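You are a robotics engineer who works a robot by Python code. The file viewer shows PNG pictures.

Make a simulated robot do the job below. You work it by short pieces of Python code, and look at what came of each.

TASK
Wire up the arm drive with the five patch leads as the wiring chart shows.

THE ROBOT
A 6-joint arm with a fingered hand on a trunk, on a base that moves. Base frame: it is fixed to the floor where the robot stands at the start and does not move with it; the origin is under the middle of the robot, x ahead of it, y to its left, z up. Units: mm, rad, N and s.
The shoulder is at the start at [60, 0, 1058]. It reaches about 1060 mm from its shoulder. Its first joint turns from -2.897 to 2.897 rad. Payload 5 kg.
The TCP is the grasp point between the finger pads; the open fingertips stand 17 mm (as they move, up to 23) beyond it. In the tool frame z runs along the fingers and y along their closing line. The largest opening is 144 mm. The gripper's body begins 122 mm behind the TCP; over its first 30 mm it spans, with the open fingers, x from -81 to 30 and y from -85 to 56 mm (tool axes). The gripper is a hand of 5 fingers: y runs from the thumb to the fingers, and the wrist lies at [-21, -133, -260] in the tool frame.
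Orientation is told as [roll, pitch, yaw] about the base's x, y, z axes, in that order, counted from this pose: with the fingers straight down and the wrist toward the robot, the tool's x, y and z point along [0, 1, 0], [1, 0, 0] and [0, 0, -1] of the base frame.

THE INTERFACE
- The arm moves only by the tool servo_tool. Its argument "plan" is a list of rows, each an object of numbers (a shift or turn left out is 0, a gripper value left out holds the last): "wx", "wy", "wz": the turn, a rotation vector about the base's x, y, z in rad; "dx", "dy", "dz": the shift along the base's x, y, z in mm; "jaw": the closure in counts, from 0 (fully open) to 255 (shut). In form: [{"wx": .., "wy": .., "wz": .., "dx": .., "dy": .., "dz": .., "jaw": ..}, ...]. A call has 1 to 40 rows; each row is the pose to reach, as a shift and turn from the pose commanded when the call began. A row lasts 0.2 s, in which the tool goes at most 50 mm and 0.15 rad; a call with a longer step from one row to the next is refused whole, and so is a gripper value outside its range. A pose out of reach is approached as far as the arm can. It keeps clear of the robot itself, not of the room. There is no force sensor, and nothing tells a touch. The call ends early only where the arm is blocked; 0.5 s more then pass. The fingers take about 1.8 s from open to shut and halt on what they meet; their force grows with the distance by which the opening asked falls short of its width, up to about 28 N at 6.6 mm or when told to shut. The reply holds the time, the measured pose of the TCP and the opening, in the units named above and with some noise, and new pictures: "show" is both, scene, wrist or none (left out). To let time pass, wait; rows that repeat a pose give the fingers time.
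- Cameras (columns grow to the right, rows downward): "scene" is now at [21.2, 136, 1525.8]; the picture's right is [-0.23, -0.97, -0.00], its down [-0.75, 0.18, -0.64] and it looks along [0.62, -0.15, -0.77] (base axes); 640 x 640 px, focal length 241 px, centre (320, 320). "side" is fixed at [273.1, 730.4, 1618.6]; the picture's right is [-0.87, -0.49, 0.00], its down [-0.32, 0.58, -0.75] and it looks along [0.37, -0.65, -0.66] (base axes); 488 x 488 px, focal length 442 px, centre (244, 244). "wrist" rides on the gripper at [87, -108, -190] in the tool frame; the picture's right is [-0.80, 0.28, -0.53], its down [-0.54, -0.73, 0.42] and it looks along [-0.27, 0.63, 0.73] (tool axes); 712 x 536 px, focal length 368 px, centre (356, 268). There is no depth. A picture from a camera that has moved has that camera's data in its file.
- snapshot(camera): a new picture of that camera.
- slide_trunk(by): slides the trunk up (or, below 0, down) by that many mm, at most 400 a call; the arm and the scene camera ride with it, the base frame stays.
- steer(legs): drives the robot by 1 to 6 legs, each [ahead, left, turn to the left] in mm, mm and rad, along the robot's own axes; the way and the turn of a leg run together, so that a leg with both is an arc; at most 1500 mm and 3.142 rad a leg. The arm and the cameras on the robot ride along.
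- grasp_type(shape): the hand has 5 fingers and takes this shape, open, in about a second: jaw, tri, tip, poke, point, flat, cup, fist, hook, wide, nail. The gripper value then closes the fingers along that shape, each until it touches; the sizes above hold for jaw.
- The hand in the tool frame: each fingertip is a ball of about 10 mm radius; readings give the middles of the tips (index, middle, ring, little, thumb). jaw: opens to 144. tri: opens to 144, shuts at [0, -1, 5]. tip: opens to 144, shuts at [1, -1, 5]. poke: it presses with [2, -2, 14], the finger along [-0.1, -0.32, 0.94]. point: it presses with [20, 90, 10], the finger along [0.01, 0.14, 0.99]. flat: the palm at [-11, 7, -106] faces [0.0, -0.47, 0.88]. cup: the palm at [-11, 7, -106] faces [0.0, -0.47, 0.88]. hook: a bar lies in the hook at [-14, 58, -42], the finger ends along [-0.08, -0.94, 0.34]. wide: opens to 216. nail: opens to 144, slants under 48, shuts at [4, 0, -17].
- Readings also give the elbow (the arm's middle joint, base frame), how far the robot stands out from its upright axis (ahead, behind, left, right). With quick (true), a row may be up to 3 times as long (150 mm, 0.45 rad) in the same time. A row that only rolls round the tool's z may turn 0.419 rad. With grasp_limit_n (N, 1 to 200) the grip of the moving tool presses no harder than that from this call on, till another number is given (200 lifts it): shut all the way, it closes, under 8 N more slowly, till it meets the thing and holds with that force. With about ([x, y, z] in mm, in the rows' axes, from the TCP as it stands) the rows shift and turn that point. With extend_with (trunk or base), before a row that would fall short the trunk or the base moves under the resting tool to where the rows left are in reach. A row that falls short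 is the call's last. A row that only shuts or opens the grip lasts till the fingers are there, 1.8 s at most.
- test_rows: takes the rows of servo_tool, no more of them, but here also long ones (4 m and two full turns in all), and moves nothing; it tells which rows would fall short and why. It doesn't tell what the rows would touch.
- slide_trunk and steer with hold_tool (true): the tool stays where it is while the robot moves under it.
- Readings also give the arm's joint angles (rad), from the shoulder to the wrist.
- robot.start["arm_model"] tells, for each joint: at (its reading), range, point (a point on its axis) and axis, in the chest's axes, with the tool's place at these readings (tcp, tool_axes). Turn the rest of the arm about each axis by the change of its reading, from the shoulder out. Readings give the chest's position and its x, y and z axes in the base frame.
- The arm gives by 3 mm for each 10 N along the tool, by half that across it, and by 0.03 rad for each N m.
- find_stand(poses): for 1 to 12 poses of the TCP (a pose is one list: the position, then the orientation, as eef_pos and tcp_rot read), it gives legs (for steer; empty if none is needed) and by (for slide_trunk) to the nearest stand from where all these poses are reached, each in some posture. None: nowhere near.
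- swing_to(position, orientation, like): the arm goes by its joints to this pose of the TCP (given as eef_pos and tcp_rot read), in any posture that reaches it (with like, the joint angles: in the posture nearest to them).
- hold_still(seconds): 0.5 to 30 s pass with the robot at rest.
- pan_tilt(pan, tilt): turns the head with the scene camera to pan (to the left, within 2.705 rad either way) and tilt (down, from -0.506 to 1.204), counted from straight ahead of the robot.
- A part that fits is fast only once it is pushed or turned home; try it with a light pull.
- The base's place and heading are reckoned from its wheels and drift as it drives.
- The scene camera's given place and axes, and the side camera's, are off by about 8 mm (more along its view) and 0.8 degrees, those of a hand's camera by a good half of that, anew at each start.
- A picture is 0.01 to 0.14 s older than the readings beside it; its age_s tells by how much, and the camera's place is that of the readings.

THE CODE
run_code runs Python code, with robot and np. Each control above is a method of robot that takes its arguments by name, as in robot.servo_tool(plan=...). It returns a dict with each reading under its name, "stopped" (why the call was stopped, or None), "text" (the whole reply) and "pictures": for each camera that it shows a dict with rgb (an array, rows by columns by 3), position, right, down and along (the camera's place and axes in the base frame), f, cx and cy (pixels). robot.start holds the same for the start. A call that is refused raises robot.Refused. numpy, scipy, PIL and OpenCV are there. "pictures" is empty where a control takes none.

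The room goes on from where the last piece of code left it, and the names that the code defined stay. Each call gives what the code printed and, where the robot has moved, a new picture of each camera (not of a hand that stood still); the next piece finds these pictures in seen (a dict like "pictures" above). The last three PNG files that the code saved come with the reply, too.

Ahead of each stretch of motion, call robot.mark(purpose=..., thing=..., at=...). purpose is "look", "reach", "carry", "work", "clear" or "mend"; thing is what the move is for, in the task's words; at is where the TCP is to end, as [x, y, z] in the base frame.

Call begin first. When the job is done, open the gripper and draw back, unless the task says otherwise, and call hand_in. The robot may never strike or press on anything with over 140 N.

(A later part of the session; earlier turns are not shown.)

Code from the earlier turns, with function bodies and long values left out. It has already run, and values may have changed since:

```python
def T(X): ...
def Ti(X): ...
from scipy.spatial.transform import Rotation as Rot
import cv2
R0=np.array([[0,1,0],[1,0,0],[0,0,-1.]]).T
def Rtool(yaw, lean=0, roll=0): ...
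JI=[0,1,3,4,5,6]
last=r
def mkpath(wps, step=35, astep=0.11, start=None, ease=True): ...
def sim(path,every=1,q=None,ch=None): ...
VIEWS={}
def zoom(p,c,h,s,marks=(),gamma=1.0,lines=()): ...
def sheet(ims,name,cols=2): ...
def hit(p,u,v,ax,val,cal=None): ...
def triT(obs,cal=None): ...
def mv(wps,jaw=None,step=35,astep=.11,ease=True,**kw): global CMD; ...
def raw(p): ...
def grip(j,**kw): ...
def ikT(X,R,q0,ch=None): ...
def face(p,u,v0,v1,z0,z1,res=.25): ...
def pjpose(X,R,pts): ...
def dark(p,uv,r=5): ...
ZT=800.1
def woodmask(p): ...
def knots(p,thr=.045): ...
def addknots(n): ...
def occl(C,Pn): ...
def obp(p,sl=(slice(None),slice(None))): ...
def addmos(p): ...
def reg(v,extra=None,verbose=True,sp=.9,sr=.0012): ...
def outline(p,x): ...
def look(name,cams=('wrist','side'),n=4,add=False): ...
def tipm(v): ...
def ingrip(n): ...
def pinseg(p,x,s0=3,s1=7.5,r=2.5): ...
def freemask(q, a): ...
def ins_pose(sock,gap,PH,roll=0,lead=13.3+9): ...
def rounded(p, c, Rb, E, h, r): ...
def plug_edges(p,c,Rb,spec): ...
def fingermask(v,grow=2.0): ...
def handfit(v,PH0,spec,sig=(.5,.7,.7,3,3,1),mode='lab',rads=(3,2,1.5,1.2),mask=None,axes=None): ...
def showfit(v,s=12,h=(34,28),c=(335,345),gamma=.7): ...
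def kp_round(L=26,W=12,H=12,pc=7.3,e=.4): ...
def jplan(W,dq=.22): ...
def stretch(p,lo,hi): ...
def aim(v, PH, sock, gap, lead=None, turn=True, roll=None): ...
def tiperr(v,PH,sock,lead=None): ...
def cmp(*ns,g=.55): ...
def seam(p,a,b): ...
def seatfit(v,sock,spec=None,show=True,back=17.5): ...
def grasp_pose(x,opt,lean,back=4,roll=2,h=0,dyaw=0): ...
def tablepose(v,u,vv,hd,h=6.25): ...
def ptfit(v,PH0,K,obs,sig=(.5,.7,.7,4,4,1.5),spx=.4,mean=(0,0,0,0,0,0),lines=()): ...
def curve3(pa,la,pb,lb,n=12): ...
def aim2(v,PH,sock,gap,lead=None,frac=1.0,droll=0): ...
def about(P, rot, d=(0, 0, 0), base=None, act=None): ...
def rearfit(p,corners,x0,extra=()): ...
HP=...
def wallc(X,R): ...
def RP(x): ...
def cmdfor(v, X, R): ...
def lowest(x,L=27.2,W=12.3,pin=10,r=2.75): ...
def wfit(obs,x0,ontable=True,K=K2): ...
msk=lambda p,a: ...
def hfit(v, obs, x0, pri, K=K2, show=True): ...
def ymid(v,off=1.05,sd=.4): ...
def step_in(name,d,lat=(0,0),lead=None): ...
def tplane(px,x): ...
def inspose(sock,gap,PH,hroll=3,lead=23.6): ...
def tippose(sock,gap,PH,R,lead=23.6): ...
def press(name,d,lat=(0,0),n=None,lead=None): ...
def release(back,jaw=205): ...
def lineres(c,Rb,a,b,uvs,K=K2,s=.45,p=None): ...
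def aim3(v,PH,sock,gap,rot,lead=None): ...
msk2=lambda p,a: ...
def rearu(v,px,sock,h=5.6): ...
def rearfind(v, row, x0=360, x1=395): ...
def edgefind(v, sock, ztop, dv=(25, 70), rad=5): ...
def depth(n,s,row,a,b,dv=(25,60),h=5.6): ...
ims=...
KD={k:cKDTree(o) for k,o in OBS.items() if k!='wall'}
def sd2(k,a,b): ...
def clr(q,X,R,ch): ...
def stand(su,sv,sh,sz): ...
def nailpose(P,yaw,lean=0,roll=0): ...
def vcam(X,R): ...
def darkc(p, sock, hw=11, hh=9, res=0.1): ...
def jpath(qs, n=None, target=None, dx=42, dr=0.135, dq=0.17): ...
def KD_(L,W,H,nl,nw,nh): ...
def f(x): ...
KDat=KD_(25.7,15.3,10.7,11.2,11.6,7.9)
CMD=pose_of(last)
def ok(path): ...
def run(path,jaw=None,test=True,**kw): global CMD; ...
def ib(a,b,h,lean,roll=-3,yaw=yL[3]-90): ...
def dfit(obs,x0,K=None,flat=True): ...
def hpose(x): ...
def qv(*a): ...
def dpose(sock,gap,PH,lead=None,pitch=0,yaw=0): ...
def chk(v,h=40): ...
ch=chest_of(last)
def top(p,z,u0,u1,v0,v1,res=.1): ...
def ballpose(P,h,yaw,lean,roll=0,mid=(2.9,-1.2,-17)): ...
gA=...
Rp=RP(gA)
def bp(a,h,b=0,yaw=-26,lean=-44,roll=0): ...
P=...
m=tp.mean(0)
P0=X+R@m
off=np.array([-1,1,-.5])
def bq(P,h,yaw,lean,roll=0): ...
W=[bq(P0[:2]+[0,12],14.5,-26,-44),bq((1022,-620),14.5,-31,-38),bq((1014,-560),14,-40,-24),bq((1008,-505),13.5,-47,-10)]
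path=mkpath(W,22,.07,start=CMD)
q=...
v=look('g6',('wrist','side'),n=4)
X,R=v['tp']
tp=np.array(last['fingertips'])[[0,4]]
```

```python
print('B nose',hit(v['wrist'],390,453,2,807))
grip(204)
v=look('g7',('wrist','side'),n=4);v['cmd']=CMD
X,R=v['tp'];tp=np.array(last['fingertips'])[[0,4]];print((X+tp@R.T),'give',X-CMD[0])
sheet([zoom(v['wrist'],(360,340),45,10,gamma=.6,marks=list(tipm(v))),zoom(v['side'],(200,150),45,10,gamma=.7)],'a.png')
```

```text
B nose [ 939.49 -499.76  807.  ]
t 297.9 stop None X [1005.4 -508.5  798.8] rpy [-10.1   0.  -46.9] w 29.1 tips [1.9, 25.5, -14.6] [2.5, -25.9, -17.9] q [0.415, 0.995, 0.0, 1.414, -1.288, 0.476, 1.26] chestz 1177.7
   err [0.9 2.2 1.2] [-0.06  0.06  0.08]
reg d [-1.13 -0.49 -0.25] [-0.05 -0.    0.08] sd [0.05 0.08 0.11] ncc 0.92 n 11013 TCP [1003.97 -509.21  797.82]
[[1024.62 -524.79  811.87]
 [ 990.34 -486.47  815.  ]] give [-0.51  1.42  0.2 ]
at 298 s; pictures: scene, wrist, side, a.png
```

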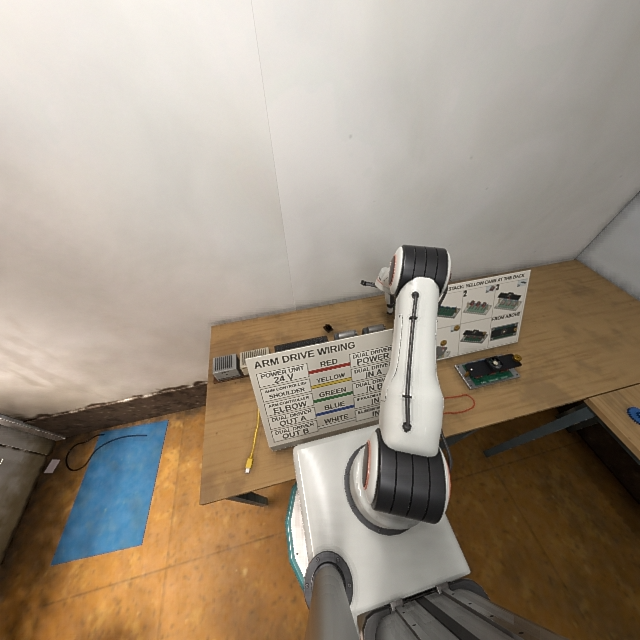

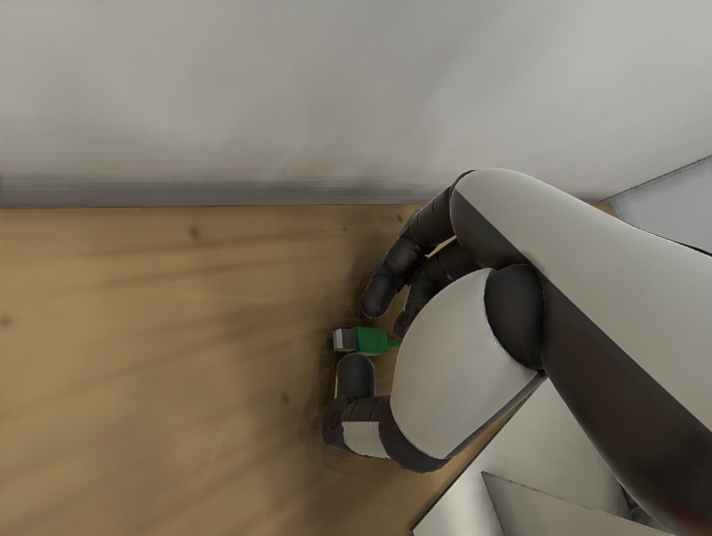

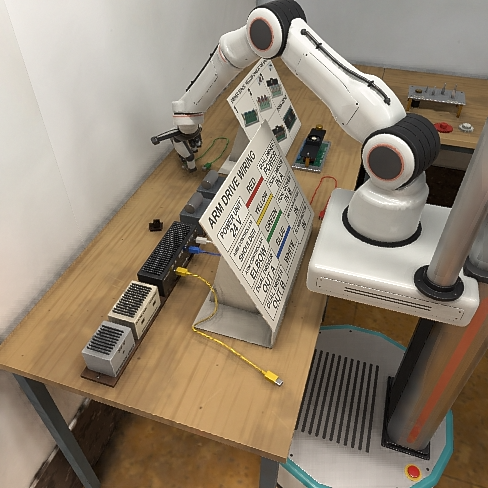

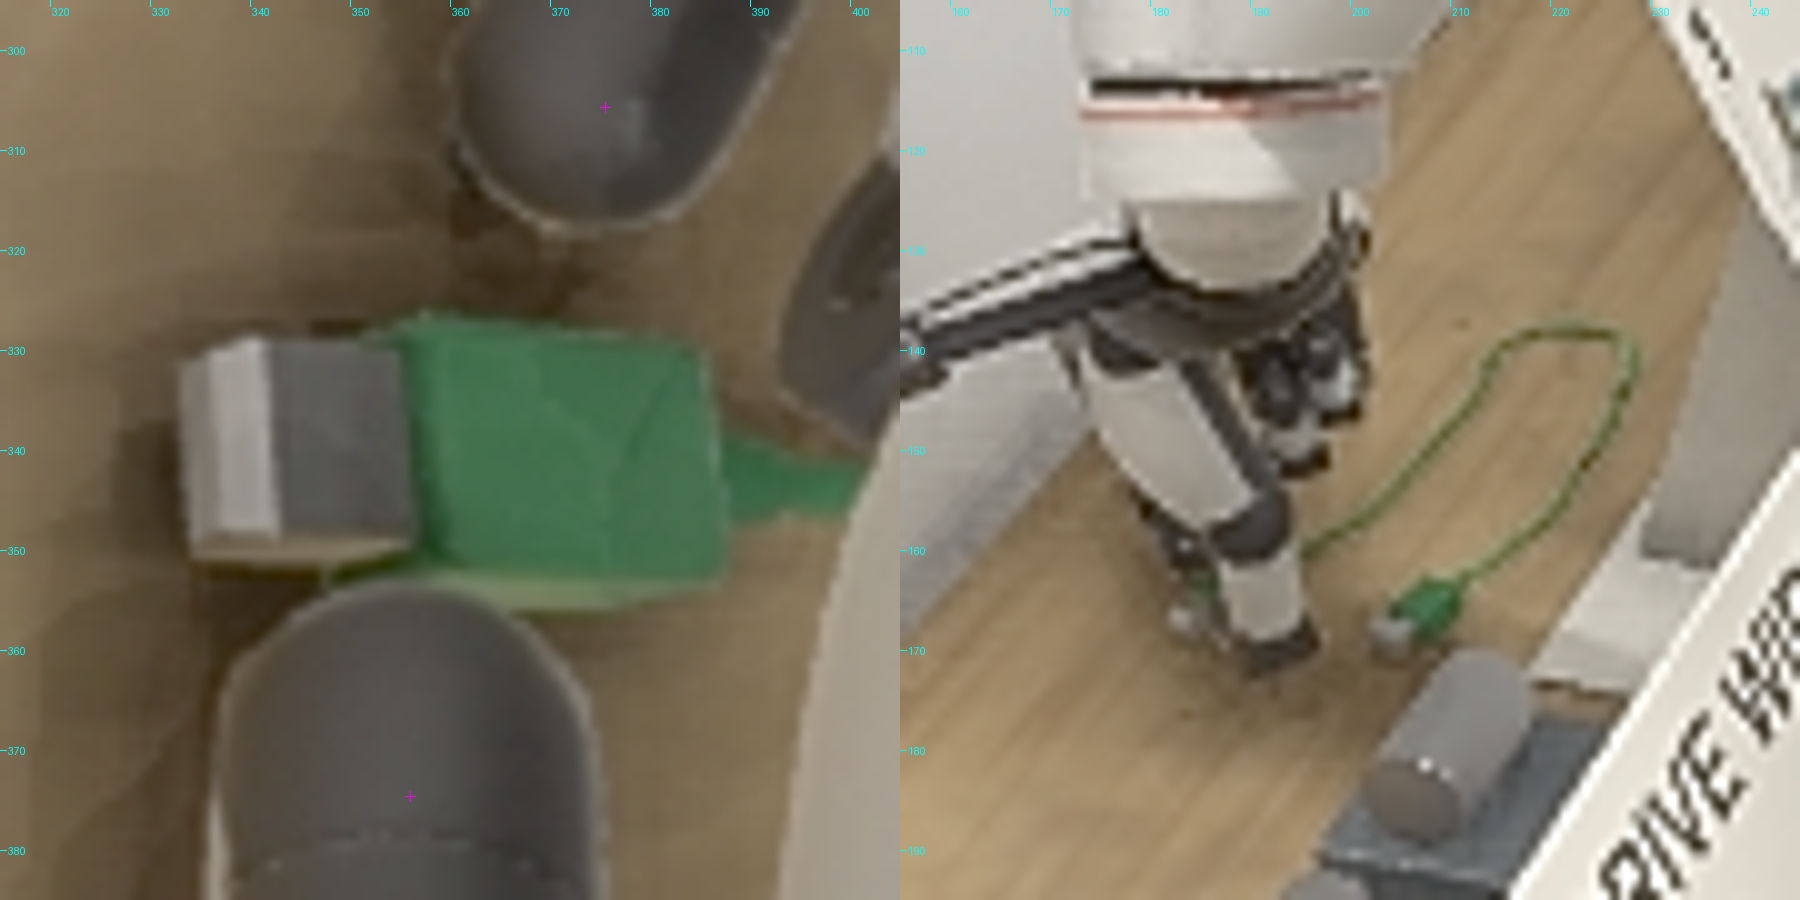

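```python
p=v['wrist']
gA=dfit([(p,'NFF',(341.2,328.7)),(p,'NFN',(343.2,348.5)),(p,'TFF',(356.8,326.5)),(p,'TRF',(385.5,329.3)),(p,'TRN',(388,352.8)),(p,'TFN',(359,351.8)),(p,'BFN',(347.5,352.8))],[1000,-512,68])
sd=v['side'];print('B',hit(sd,208,165.5,2,806),hit(sd,204,168.5,2,806),'A nose',hit(sd,183.3,166.8,2,806),gA[:3]+RP(gA)@[20,0,0])
Rp=RP(gA);X,R=v['tp'];print((X+tp@R.T-gA[:3])@Rp)
for yaw in (-25,-30,-35):
    X,R=ballpose(gA[:2]-Rp[:2,0]*5,10.5,yaw,-6);qq,e=ikT(X,R,np.array(last['joint angles']));c=clr(qq,X,R,ch);print(yaw,qq[JI].round(2),round(e),c['chart1'][:2],c['chart2'][1:],c['wall'],(X+R@[0,-59,-22]).round())
```

```text
dfit [1004.62 -512.94   71.8 ] [ 0.6 -0.2 -0.4 -1.1 -0.4 -0.2 -0.3 -0.   0.5 -0.5 -0.1 -1.   0.2  3.1]
B [ 939.12 -525.96  806.  ] [ 944.8 -504.1  806. ] A nose [1015.3  -491.22  806.  ] [1010.87 -493.94  805.45]
[[ -5.02 -22.7    6.42]
 [ 20.68  21.83   9.55]]
-25 [ 0.54  0.97  1.47 -0.45  0.06  0.28] 0 (218, 150) (46, 50, 172) (231, 165) [ 950. -495.  816.]
-30 [ 0.53  0.97  1.47 -1.07  0.12  0.95] 0 (217, 149) (57, 60, 183) (225, 153) [ 952. -491.  816.]
-35 [ 0.51  0.98  1.46 -1.22  0.19  1.15] 0 (216, 148) (69, 71, 194) (219, 140) [ 954. -486.  816.]
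at 298 s; pictures: none, as the robot has not moved
```

```python
robot.mark(purpose='reach',thing='green lead',at=list(Ti(np.array([1000,-518,794.]))))
m=tp.mean(0)
def bp(a,h,b=0,yaw=-40,lean=-5,roll=-2.2): return cmdfor(v,*ballpose((gA[:3]+Rp@[a,b,0])[:2],h,yaw,lean,roll,mid=m))
mv([bp(-2,13.2,yaw=-41),bp(-4.2,10.2)],step=7,astep=.05,ease=False)
grip(255,grasp_limit_n=5)
v=look('g8',('wrist',),n=3);v['cmd']=CMD
X,R=v['tp'];tp=np.array(last['fingertips'])[[0,4]];print((X+tp@R.T-gA[:3])@Rp,(X+tp@R.T)[:,2]-ZT,'give',X-CMD[0])
zoom(v['wrist'],(355,335),50,10,gamma=.6,marks=list(tipm(v))).save('a.png')
```

```text
test: every row is in reach
t 299.0 stop None X [1004.1 -519.4  794.6] rpy [ -4.6  -2.5 -39.8] w 29.7 tips [4.2, 24.6, -16.5] [3.1, -25.0, -18.3] q [0.489, 0.967, 0.0, 1.499, -1.599, 0.232, 1.599] chestz 1177.8
   err [2.  2.2 0.5] [ 0.04 -0.49  0.12]
t 299.7 stop None X [1004.4 -519.5  794.7] rpy [ -4.5  -2.5 -40. ] w 18.6 tips [3.8, 17.3, -15.9] [3.0, -20.2, -17.4] q [0.489, 0.967, 0.0, 1.499, -1.6, 0.232, 1.604] chestz 1177.7
   err [2.3 2.1 0.6] [ 0.13 -0.56 -0.05]
reg d [-1.11 -0.43  0.  ] [-0.14  0.    0.07] sd [0.05 0.06 0.11] ncc 0.94 n 11843 TCP [1002.88 -520.43  795.04]
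[[ -9.05 -17.98   5.89]
 [  4.2   17.14   5.75]] [11.24 11.1 ] give [0.75 1.2  0.92]
at 300 s; pictures: scene, wrist, side, a.png
```

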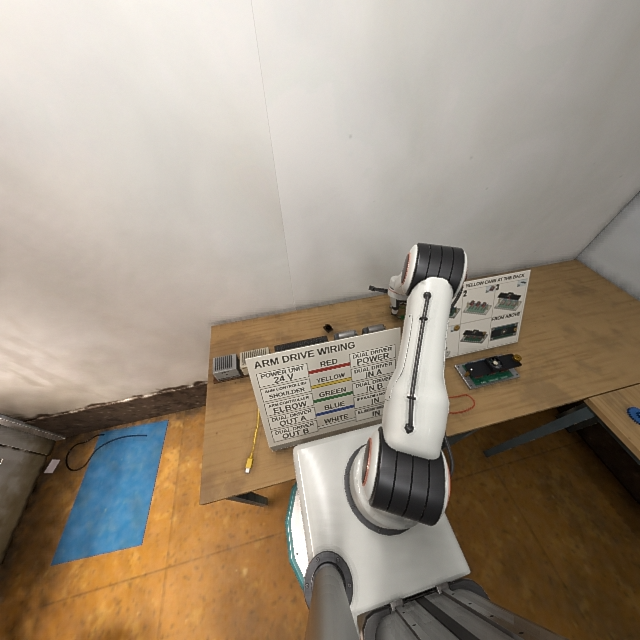

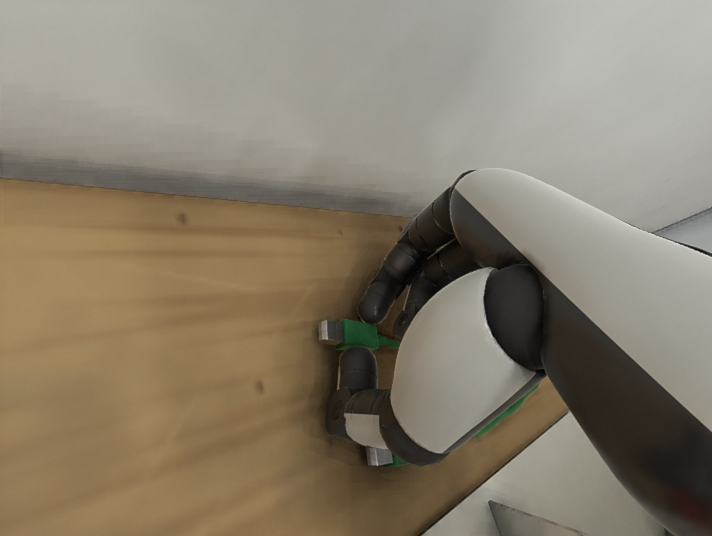

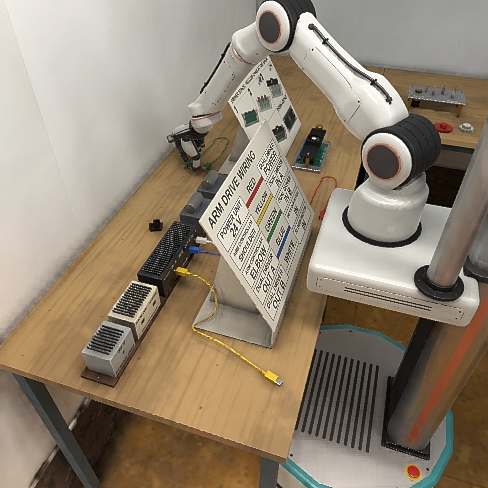

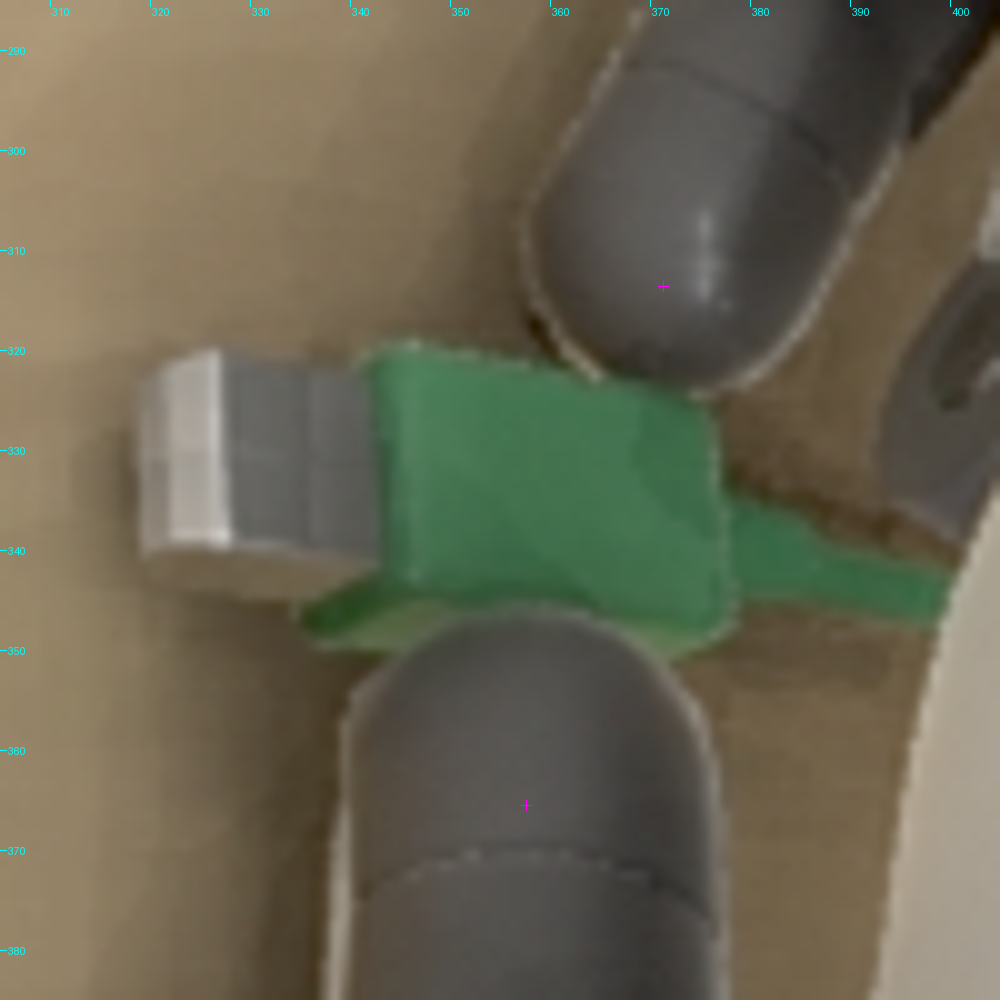

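```python
robot.mark(purpose='carry',thing='green lead',at=list(Ti(np.array([785,108,830.]))))
X,R=CMD
run((CMD,[(X,R),(X,R),(X,R),(X+[0,0,3],R),(X+[0,0,9],R),(X+[0,1,17],R),(X+[0,3,26],R)]),255,grasp_limit_n=200)
v=look('g9',('wrist',),n=4);v['cmd']=CMD
zoom(v['wrist'],(350,330),50,10,gamma=.7,marks=list(tipm(v))).save('a.png')
```

```text
test: every row is in reach
t 301.6 stop None X [1002.4 -518.8  820. ] rpy [ -4.8  -2.5 -39.9] w 12.1 tips [3.7, 14.7, -15.9] [3.5, -16.7, -18.9] q [0.485, 0.913, 0.0, 1.525, -1.464, 0.239, 1.464] chestz 1177.7
   err [ 0.3 -0.2 -0.1] [-0.09 -0.38  0.05]
reg d [-0.26  0.46 -0.25] [-0.1   0.01  0.07] sd [0.04 0.06 0.11] ncc 0.93 n 13312 TCP [1002.42 -517.74  819.76]
at 302 s; pictures: scene, wrist, side, a.png
```

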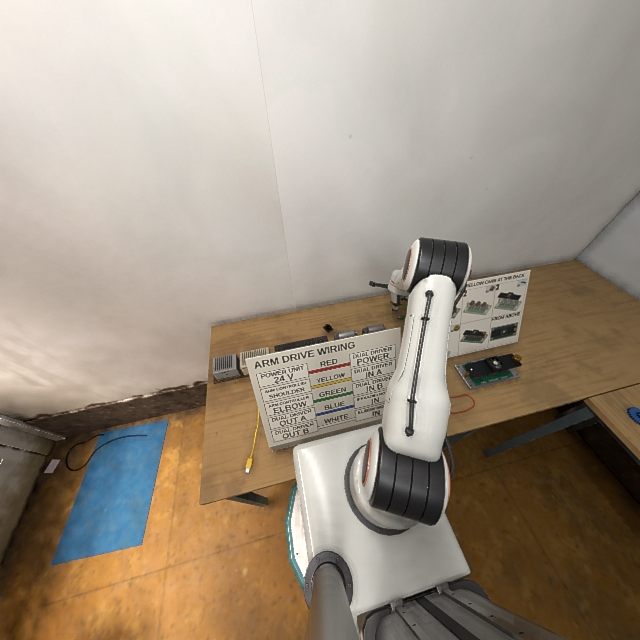

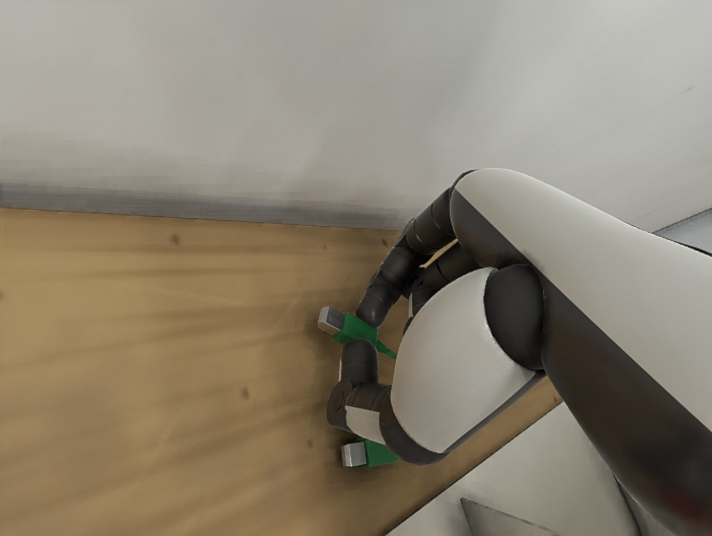

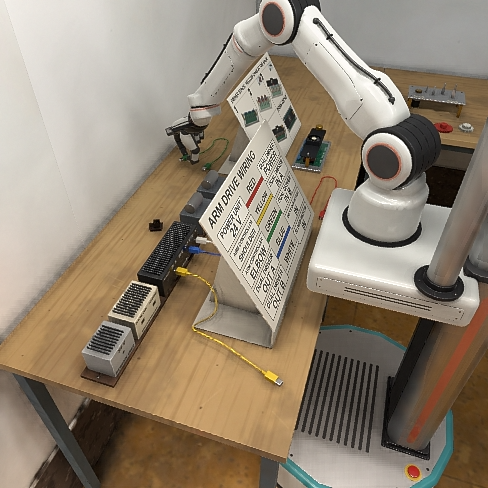

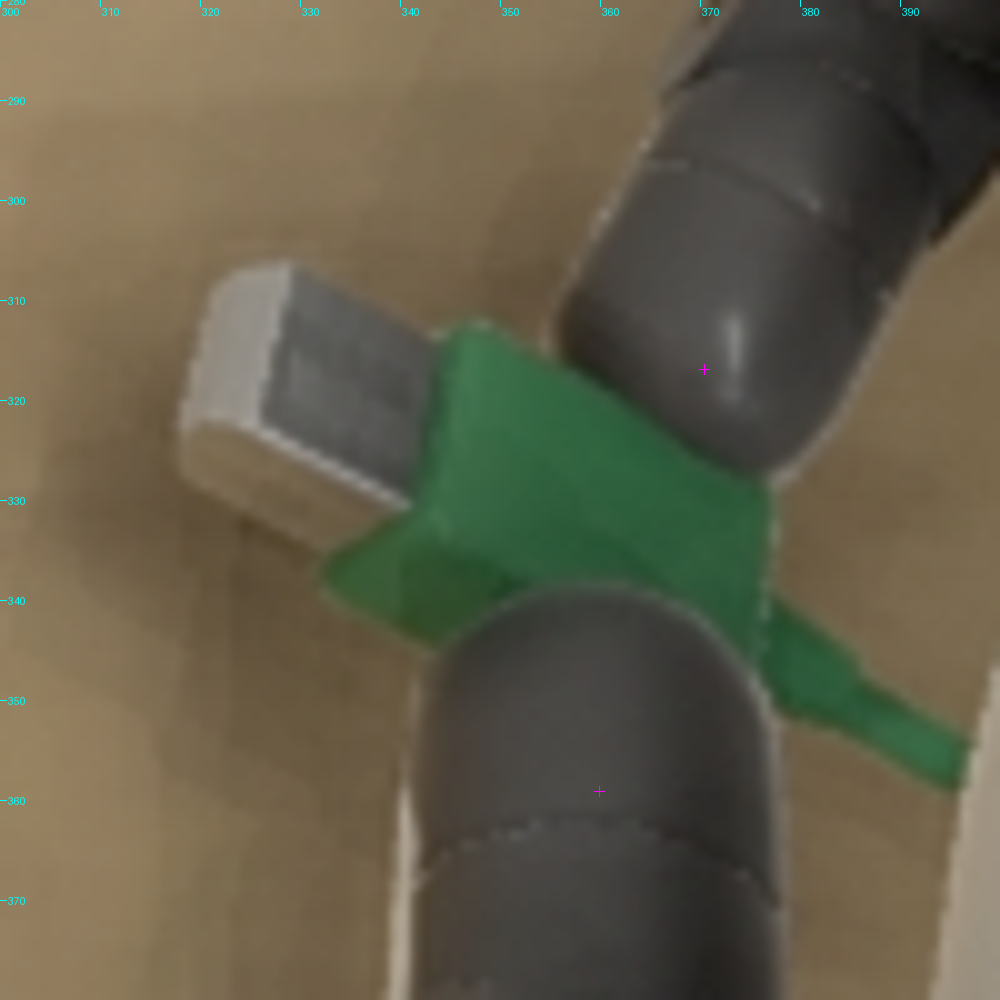

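```python
og={'NFF':(329.3,306.2),'NFN':(325.5,322.3),'TFF':(347.8,311.2),'TFN':(342.5,332),'BFN':(331.5,337.8),'TRF':(377.6,328.5)};og={k:np.array(a) for k,a in og.items()}
ym=ymid(v,.8,.4);PH=hfit(v,og,[9,0,-12,0,0,0],lambda x,c,Rb:[ym(x,c,Rb),(x[5]+2)/4],K=KDat)
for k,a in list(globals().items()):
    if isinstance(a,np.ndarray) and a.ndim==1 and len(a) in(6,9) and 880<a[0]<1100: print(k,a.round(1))
for n in ('x1','x2','x3','x4','x5','y1','z0','z1','z2','c1','c2','c3','c4','c5','d1','d2'):
    w=VIEWS[n];print(n,w['tp'][0].round() if 'tp' in w else None,Rot.from_matrix(w['tp'][1]@R0.T).as_euler('xyz',degrees=True).round() if 'tp' in w else None,w['r']['shape'],w['r']['width'],list(w.keys())[:3])
```

```text
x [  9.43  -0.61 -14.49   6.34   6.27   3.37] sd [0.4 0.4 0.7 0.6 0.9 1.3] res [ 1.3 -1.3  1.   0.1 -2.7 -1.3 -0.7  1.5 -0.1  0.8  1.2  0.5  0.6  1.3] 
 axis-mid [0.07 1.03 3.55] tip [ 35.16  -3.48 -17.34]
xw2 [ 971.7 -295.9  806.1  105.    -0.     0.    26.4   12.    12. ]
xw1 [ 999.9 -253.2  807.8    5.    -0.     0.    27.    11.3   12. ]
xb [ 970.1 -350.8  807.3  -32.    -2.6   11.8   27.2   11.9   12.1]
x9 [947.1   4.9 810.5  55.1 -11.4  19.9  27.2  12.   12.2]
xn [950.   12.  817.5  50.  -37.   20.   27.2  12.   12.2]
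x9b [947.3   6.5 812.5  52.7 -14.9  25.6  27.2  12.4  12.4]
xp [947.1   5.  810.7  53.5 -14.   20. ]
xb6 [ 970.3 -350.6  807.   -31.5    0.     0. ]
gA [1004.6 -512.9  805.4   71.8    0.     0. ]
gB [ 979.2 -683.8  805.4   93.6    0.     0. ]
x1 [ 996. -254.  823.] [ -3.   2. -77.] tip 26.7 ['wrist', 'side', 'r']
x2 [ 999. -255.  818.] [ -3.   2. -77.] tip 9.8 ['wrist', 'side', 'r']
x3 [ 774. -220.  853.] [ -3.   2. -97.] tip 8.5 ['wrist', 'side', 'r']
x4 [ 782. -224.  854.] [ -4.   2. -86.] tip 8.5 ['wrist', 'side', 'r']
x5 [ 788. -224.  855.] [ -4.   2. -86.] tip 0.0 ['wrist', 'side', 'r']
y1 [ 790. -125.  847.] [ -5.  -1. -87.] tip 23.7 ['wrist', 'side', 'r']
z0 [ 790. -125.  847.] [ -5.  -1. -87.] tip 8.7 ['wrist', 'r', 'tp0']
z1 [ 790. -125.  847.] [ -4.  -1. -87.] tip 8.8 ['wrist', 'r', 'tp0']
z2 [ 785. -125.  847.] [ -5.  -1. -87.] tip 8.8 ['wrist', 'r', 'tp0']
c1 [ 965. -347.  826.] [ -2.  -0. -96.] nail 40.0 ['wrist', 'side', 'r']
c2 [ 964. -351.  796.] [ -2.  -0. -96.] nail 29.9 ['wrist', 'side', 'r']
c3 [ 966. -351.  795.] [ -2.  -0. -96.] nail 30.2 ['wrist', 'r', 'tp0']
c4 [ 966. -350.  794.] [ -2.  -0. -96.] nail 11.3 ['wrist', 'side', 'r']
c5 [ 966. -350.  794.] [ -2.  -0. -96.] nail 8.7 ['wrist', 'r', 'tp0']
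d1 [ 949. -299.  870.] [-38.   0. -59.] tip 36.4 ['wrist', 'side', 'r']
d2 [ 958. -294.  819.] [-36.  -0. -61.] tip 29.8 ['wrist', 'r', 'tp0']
at 302 s; pictures: none, as the robot has not moved
```

```python
W=[(np.array([1006,-510,950.]),Rtool(-50,-6,0)),(np.array([1002,-500,1120.]),Rtool(-58,-6,0)),(np.array([982,-503,1230.]),Rtool(-60,-6,0)),(np.array([980,-503,1320.]),Rtool(-60,-6,0))]
path=mkpath(W,38,.1,start=CMD);q=np.array(last['joint angles'])
for X,R in path[1][::2]+path[1][-1:]: q,e=ikT(X,R,q);c=clr(q,X,R,ch);print(X.round(),q[JI].round(2),round(e),c['chart1'][:2],c['chart2'][1:],c['wall'],round(KD['chart2'].query(X+HP@R.T)[0].min()))
for X in ((989,-200,1320),(989,88,1320),(989,88,1260),(900,40,1150),(830,0,1020),(790,40,930)):
    R=Rtool(-60,-6,0);q,e=ikT(X,R,q);print(X,q[JI].round(2),round(e),clr(q,np.array(X),R,ch)['chart1'])
run(path,255)
v=look('g10',('wrist','side'),n=1);v['cmd']=CMD
sheet([zoom(v['wrist'],(250,420),110,4,gamma=.7),zoom(v['side'],(200,100),110,4,gamma=.8)],'a.png')
```

```text
[1003. -517.  841.] [ 0.48  0.88  1.52 -1.26  0.29  1.25] 0 (239, 163) (91, 83, 193) (216, 127) 71
[1005. -514.  890.] [ 0.46  0.8   1.51 -1.04  0.41  1.02] 0 (255, 189) (127, 99, 199) (204, 113) 63
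[1006. -510.  952.] [ 0.43  0.72  1.47 -0.91  0.59  0.85] 0 (270, 226) (184, 124, 222) (190, 96) 99
[1005. -504. 1029.] [ 0.41  0.62  1.42 -0.86  0.78  0.73] 0 (286, 271) (254, 154, 262) (184, 87) 105
[1002. -500. 1112.] [ 0.4   0.55  1.32 -0.85  0.99  0.62] 0 (296, 321) (332, 210, 318) (179, 80) 144
[ 989. -502. 1188.] [ 0.4   0.49  1.23 -0.85  1.16  0.49] 0 (304, 364) (400, 269, 369) (189, 89) 201
[ 981. -503. 1250.] [ 0.41  0.47  1.1  -0.87  1.32  0.36] 0 (306, 393) (458, 323, 418) (195, 95) 256
[ 980. -503. 1299.] [ 0.41  0.5   0.95 -0.9   1.47  0.24] 0 (303, 405) (499, 369, 460) (196, 96) 303
[ 980. -503. 1320.] [ 0.41  0.52  0.86 -0.92  1.54  0.18] 0 (300, 409) (513, 389, 479) (196, 96) 323
(989, -200, 1320) [-0.11  0.38  1.06 -1.2   1.83  0.53] 0 (309, 427, 433, 513)
(989, 88, 1320) [-0.56  0.91  0.21 -1.84  2.66  0.13] 8 (236, 336, 433, 528)
(989, 88, 1260) [-0.55  0.77  0.61 -1.51  2.31  0.57] 0 (267, 348, 390, 486)
(900, 40, 1150) [-0.56  0.37  1.5  -1.18  1.74  1.19] 0 (309, 327, 250, 339)
(830, 0, 1020) [-0.57  0.3   1.94 -1.1   1.37  1.58] 0 (309, 182, 128, 205)
(790, 40, 930) [-0.69  0.44  2.   -1.07  1.24  1.85] 0 (309, 99, 64, 164)
test: every row is in reach
t 305.3 stop None X [ 980.2 -502.5 1319.1] rpy [ -5.8   0.  -59.8] w 12.1 tips [5.0, 15.0, -17.4] [3.5, -16.7, -18.9] q [0.408, 0.513, 0.0, 0.869, -0.908, 1.532, 0.185] chestz 1177.7
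   err [ 0.2  0.5 -0.9] [ 0.11 -0.18  0.18]
reg d [-0.3   0.83  0.67] [-0.01 -0.06  0.06] sd [0.46 0.46 0.17] ncc 0.96 n 31148 TCP [ 979.27 -501.67 1320.5 ]
at 306 s; pictures: scene, wrist, side, a.png
```

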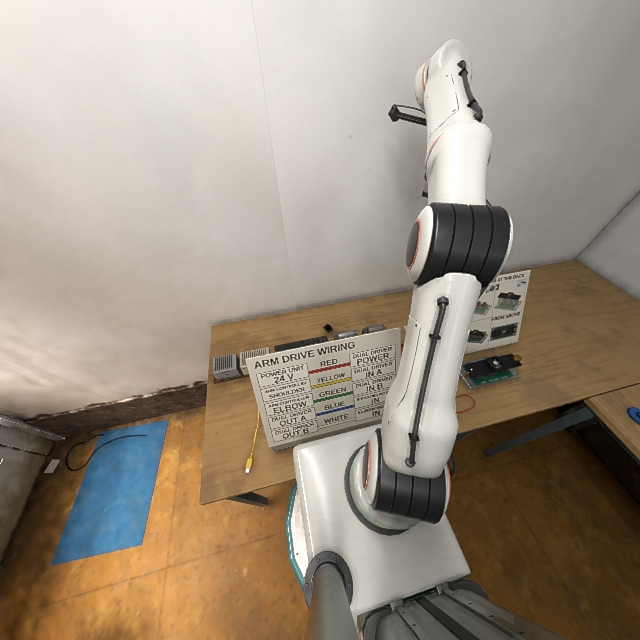

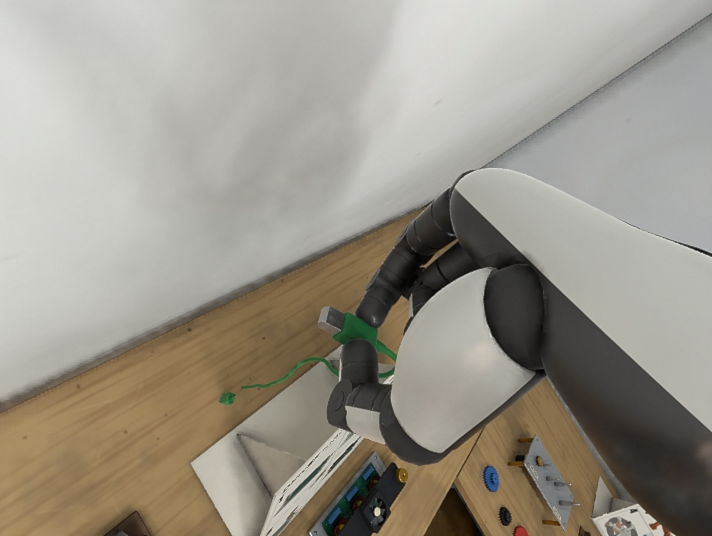

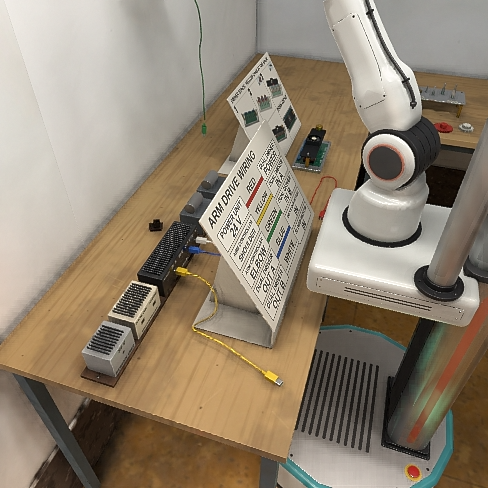

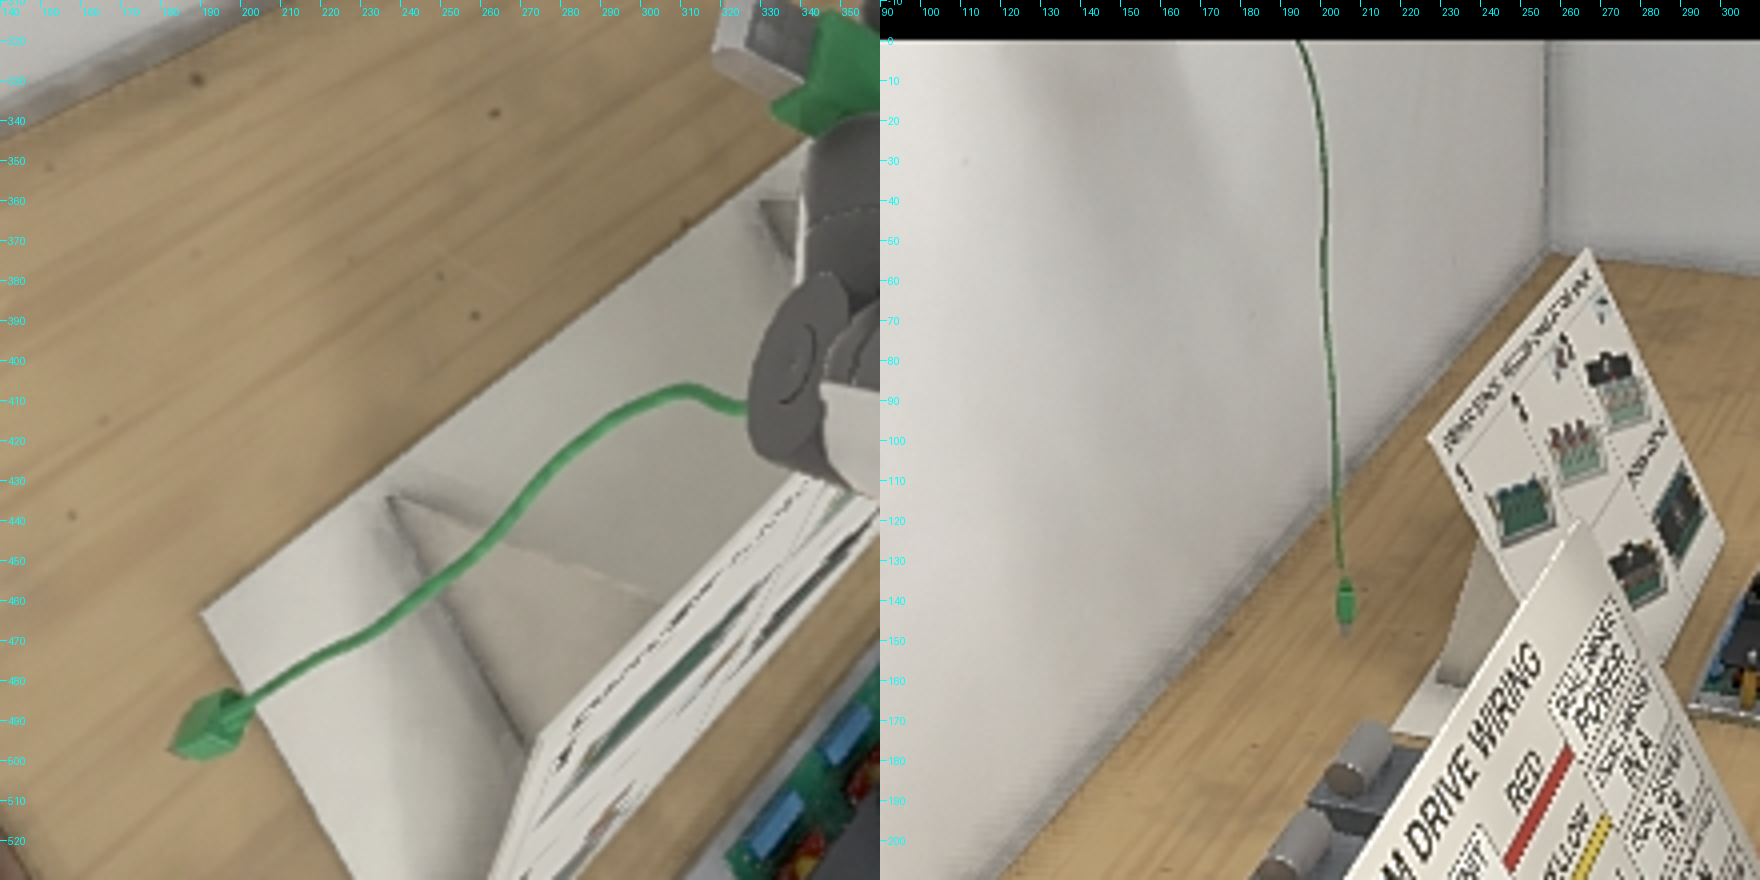

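```python
def greenblob(p,excl=None):
    a=p['rgb'].astype(int);m=(a[...,1]>a[...,0]+22)&(a[...,1]>a[...,2]+12)
    return m
def track(n=24):
    T=[];ims=[]
    for i in range(n):
        r=robot.snapshot(camera='wrist');p=r['pictures']['wrist'];p['CM']=v['wrist']['CM']
        m=greenblob(p).astype(np.uint8);m[:,315:]=0;m=cv2.morphologyEx(m,cv2.MORPH_OPEN,np.ones((6,6),np.uint8))
        k,l,st,c=cv2.connectedComponentsWithStats(m)
        if k>1:
            j=1+np.argmax(st[1:,4]);T.append(np.r_[r['time_s']-p.get('age_s',0),c[j]+.5,st[j,4]]);ims.append(zoom(p,c[j],16,7))
    return np.array(T),ims
T,ims=track(24);P=np.array([hit(v['wrist'],*t[1:3],2,880) for t in T]);print(np.c_[T,P].round(2));sheet(ims[:12],'a.png',6)
```

```text
Traceback (most recent call last):
  File "code221", line 13, in <module>
    T,ims=track(24);P=np.array([hit(v['wrist'],*t[1:3],2,880) for t in T]);print(np.c_[T,P].round(2));sheet(ims[:12],'a.png',6)
          ~~~~~^^^^
  File "code221", line 11, in track
    j=1+np.argmax(st[1:,4]);T.append(np.r_[r['time_s']-p.get('age_s',0),c[j]+.5,st[j,4]]);ims.append(zoom(p,c[j],16,7))
                                           ~^^^^^^^^^^
KeyError: 'time_s'
at 310 s; pictures: none, as the robot has not moved
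```

```python
import time
t0=time.time();r=robot.snapshot(camera='wrist');print(time.time()-t0,{k:(a if k!='pictures' else {c:[x for x in b] for c,b in a.items()}) for k,a in r.items()});print({k:a for k,a in r['pictures']['wrist'].items() if k!='rgb'})
```

```text
9.40002155303955 {'stopped': None, 'text': 'taken', 'taken': '', 'pictures': {'wrist': ['position', 'right', 'down', 'along', 'f', 'cx', 'cy', 'age_s', 'rgb']}}
{'position': array([1065.6, -155.5, 1499.6]), 'right': array([-0.37, -0.7 ,  0.61]), 'down': array([-0.92,  0.16, -0.37]), 'along': array([ 0.16, -0.69, -0.7 ]), 'f': 368.3, 'cx': 356.0, 'cy': 268.0, 'age_s': 0.078}
at 314 s; pictures: none, as the robot has not moved
```

```python
def track(n=6):
    T=[];ims=[]
    for i in range(n):
        p=robot.snapshot(camera='wrist')['pictures']['wrist'];p['CM']=v['wrist']['CM']
        m=greenblob(p).astype(np.uint8);m[:,315:]=0;m=cv2.morphologyEx(m,cv2.MORPH_OPEN,np.ones((6,6),np.uint8))
        k,l,st,c=cv2.connectedComponentsWithStats(m)
        if k>1:
            j=1+np.argmax(st[1:,4]);T.append(np.r_[c[j]+.5,st[j,4]]);ims.append(zoom(p,c[j],16,9))
    return np.array(T),ims
T,ims=track(6);P=np.array([hit(v['wrist'],*t[:2],2,880) for t in T]);print(np.c_[T,P].round(1));sheet(ims,'a.png',3)
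```

```text
[[ 206.   460.4  160.   896.4 -503.6  880. ]
 [ 204.1  440.7  155.   921.7 -514.3  880. ]
 [ 224.1  407.4  122.   945.7 -562.8  880. ]
 [ 239.7  399.   105.   942.1 -590.6  880. ]
 [ 227.7  431.6  128.   911.  -549.5  880. ]
 [ 205.5  464.9  169.   891.5 -500.1  880. ]]
at 320 s; pictures: a.png
```

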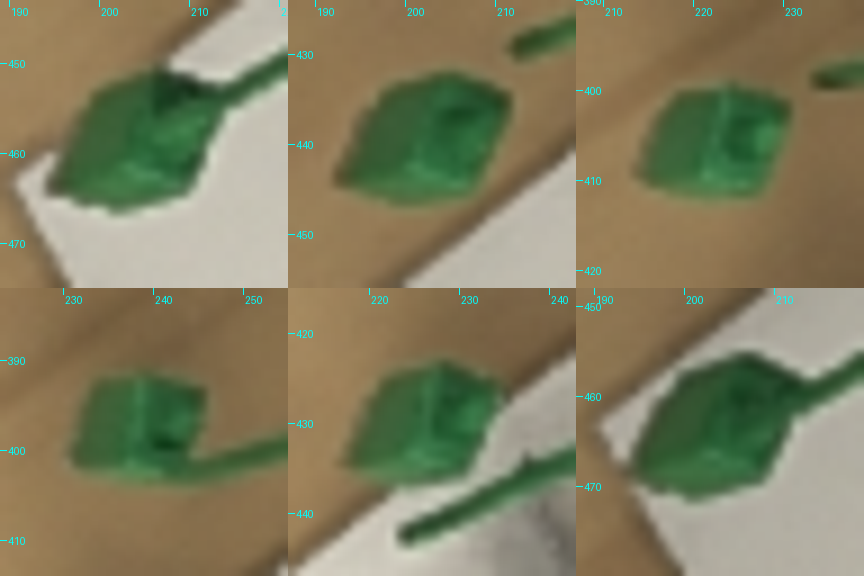

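```python
S=[]
for i in range(10):
    p=robot.snapshot(camera='side')['pictures']['side'];m=greenblob(p).astype(np.uint8);m[200:]=0;m[:,232:]=0;m[:105]=0;m=cv2.morphologyEx(m,cv2.MORPH_OPEN,np.ones((3,3),np.uint8))
    k,l,st,c=cv2.connectedComponentsWithStats(m)
    if k>1: S.append(c[1+np.argmax(st[1:,4])]+.5)
S=np.array(S);print(S.round(1));mid=(S.max(0)+S.min(0))/2;print(mid,S.mean(0))
Bm=triT([(v['side'],*mid),(v['wrist'],*T[:5,:2].mean(0))]);print(Bm,(Bm-v['tp'][0]))
```

```text
[[205.9 131.6]
 [208.5 128.5]
 [211.1 133.4]
 [210.5 139. ]
 [207.1 140. ]
 [205.9 134.6]
 [207.8 128.7]
 [210.5 131. ]
 [210.9 136.6]
 [208.8 140.2]]
[208.5  134.33] [208.71 134.36]
[ 930.52 -528.58  923.6 ] [ -48.75  -26.91 -396.9 ]
at 327 s; pictures: none, as the robot has not moved
```

```python
def trap(n,Ta=6.35):
    t=np.linspace(0,n,2001);vel=np.minimum(1,np.minimum(t,n-t)/Ta);s=np.cumsum(vel);s/=s[-1];return np.interp(np.arange(1,n+1),t,s)
X0,R=CMD;Xe=np.array([999,93,1244.]);ss=trap(19)
rows=[(np.r_[X0[:2]+(Xe-X0)[:2]*s,np.interp(s,[0,.3,.68,1],[X0[2],1290,1280,Xe[2]])],R) for s in ss]
path=(CMD,rows);q=sim(path,3);print(np.linalg.norm(np.diff([r[0] for r in rows],axis=0),axis=1).max())
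run(path,255)
v=look('g11',('wrist','side'),n=1);v['cmd']=CMD
sheet([zoom(v['wrist'],(230,420),110,4,gamma=.7),zoom(v['side'],(110,220),110,4,gamma=.8)],'a.png')
```

```text
0 [ 980. -499. 1319.] [ 0.4   0.52  0.87 -0.92  1.54  0.19] 0 {'wall': (210, 155, 95)}
3 [ 982. -444. 1310.] [ 0.31  0.43  1.01 -0.95  1.52  0.31] 0 {'wall': (205, 153, 93)}
6 [ 986. -323. 1290.] [ 0.11  0.35  1.18 -1.05  1.57  0.52] 0 {'wall': (195, 149, 89)}
9 [ 990. -181. 1284.] [-0.14  0.37  1.16 -1.18  1.75  0.65] 0 {'wall': (189, 145, 85)}
12 [ 995.  -40. 1269.] [-0.37  0.52  0.99 -1.3   1.97  0.71] 0 {'wall': (182, 140, 80)}
15 [ 998.   60. 1250.] [-0.51  0.71  0.73 -1.43  2.18  0.66] 0 {'wall': (177, 137, 77)}
18 [ 999.   93. 1244.] [-0.55  0.81  0.57 -1.5   2.3   0.58] 0 {'wall': (175, 136, 76)}
47.49472239595462
test: every row is in reach
t 335.9 stop None X [1000.6   93.2 1244.4] rpy [ -5.9  -0.1 -59.9] w 10.2 tips [4.3, 14.0, -16.0] [4.3, -16.9, -17.6] q [-0.548, 0.813, 0.0, 0.572, -1.503, 2.292, 0.583] chestz 1177.4
   err [1.6 0.2 0.4] [-0.   -0.11  0.07]
reg d [-0.52  0.25 -1.28] [-0.03  0.04  0.01] sd [0.35 0.39 0.24] ncc 0.91 n 30890 TCP [ 999.99   94.53 1242.95]
at 337 s; pictures: scene, wrist, side, a.png
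```

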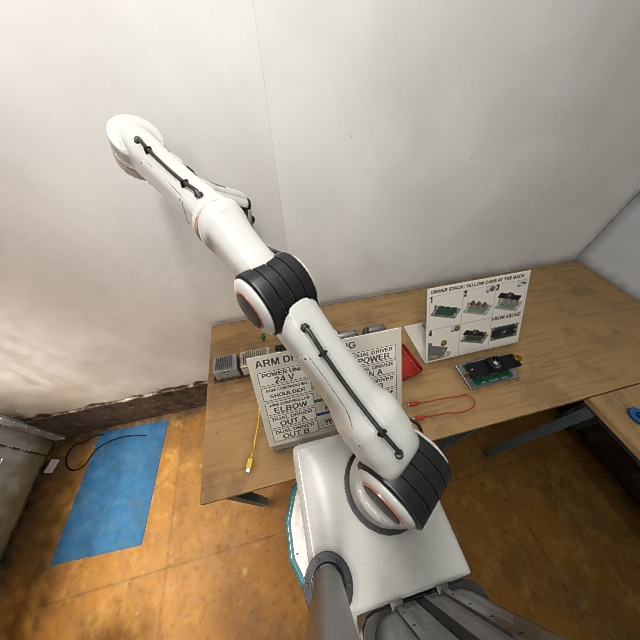

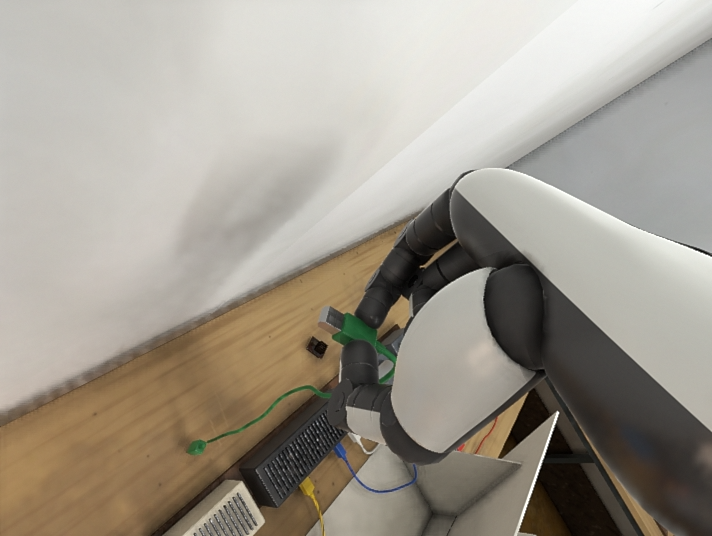

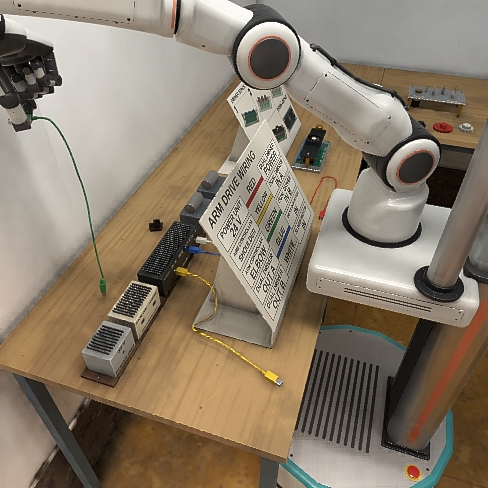

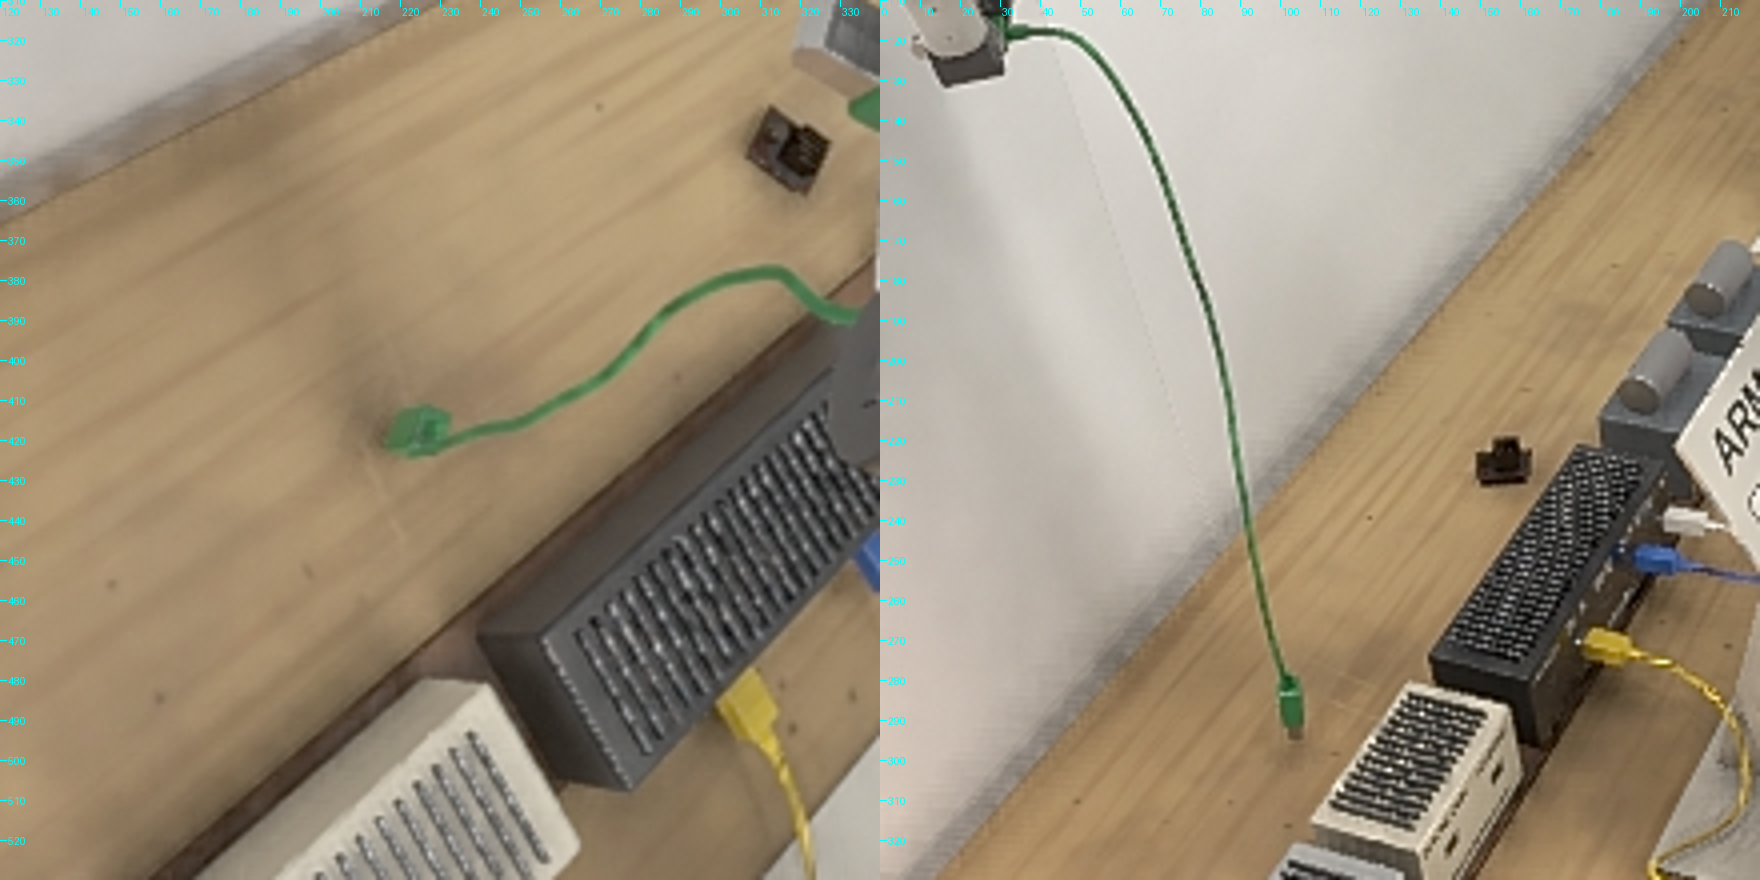

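```python
X0,R=CMD
zs=[1238,1232,1228,1226,1224.5,1223,1221.5,1220,1218.5,1217,1215.5,1214]
run((CMD,[(np.r_[X0[:2],z],R) for z in zs]),255)
v=look('g12',('wrist','side'),n=1);v['cmd']=CMD
sheet([zoom(v['wrist'],(215,430),55,8,gamma=.7),zoom(v['side'],(115,280),55,8,gamma=.8)],'a.png')
```

```text
test: every row is in reach
t 344.0 stop None X [ 998.7   94.2 1213.5] rpy [ -6.   -0.1 -59.9] w 10.2 tips [4.3, 14.0, -16.0] [4.3, -16.9, -17.6] q [-0.55, 0.759, 0.0, 0.74, -1.395, 2.147, 0.747] chestz 1177.4
   err [-0.3  1.2 -0.5] [-0.06 -0.01  0.07]
reg d [-0.7  -0.57 -1.41] [-0.06  0.03  0.  ] sd [0.31 0.36 0.23] ncc 0.91 n 32366 TCP [ 998.22   93.68 1211.81]
at 344 s; pictures: scene, wrist, side, a.png
```

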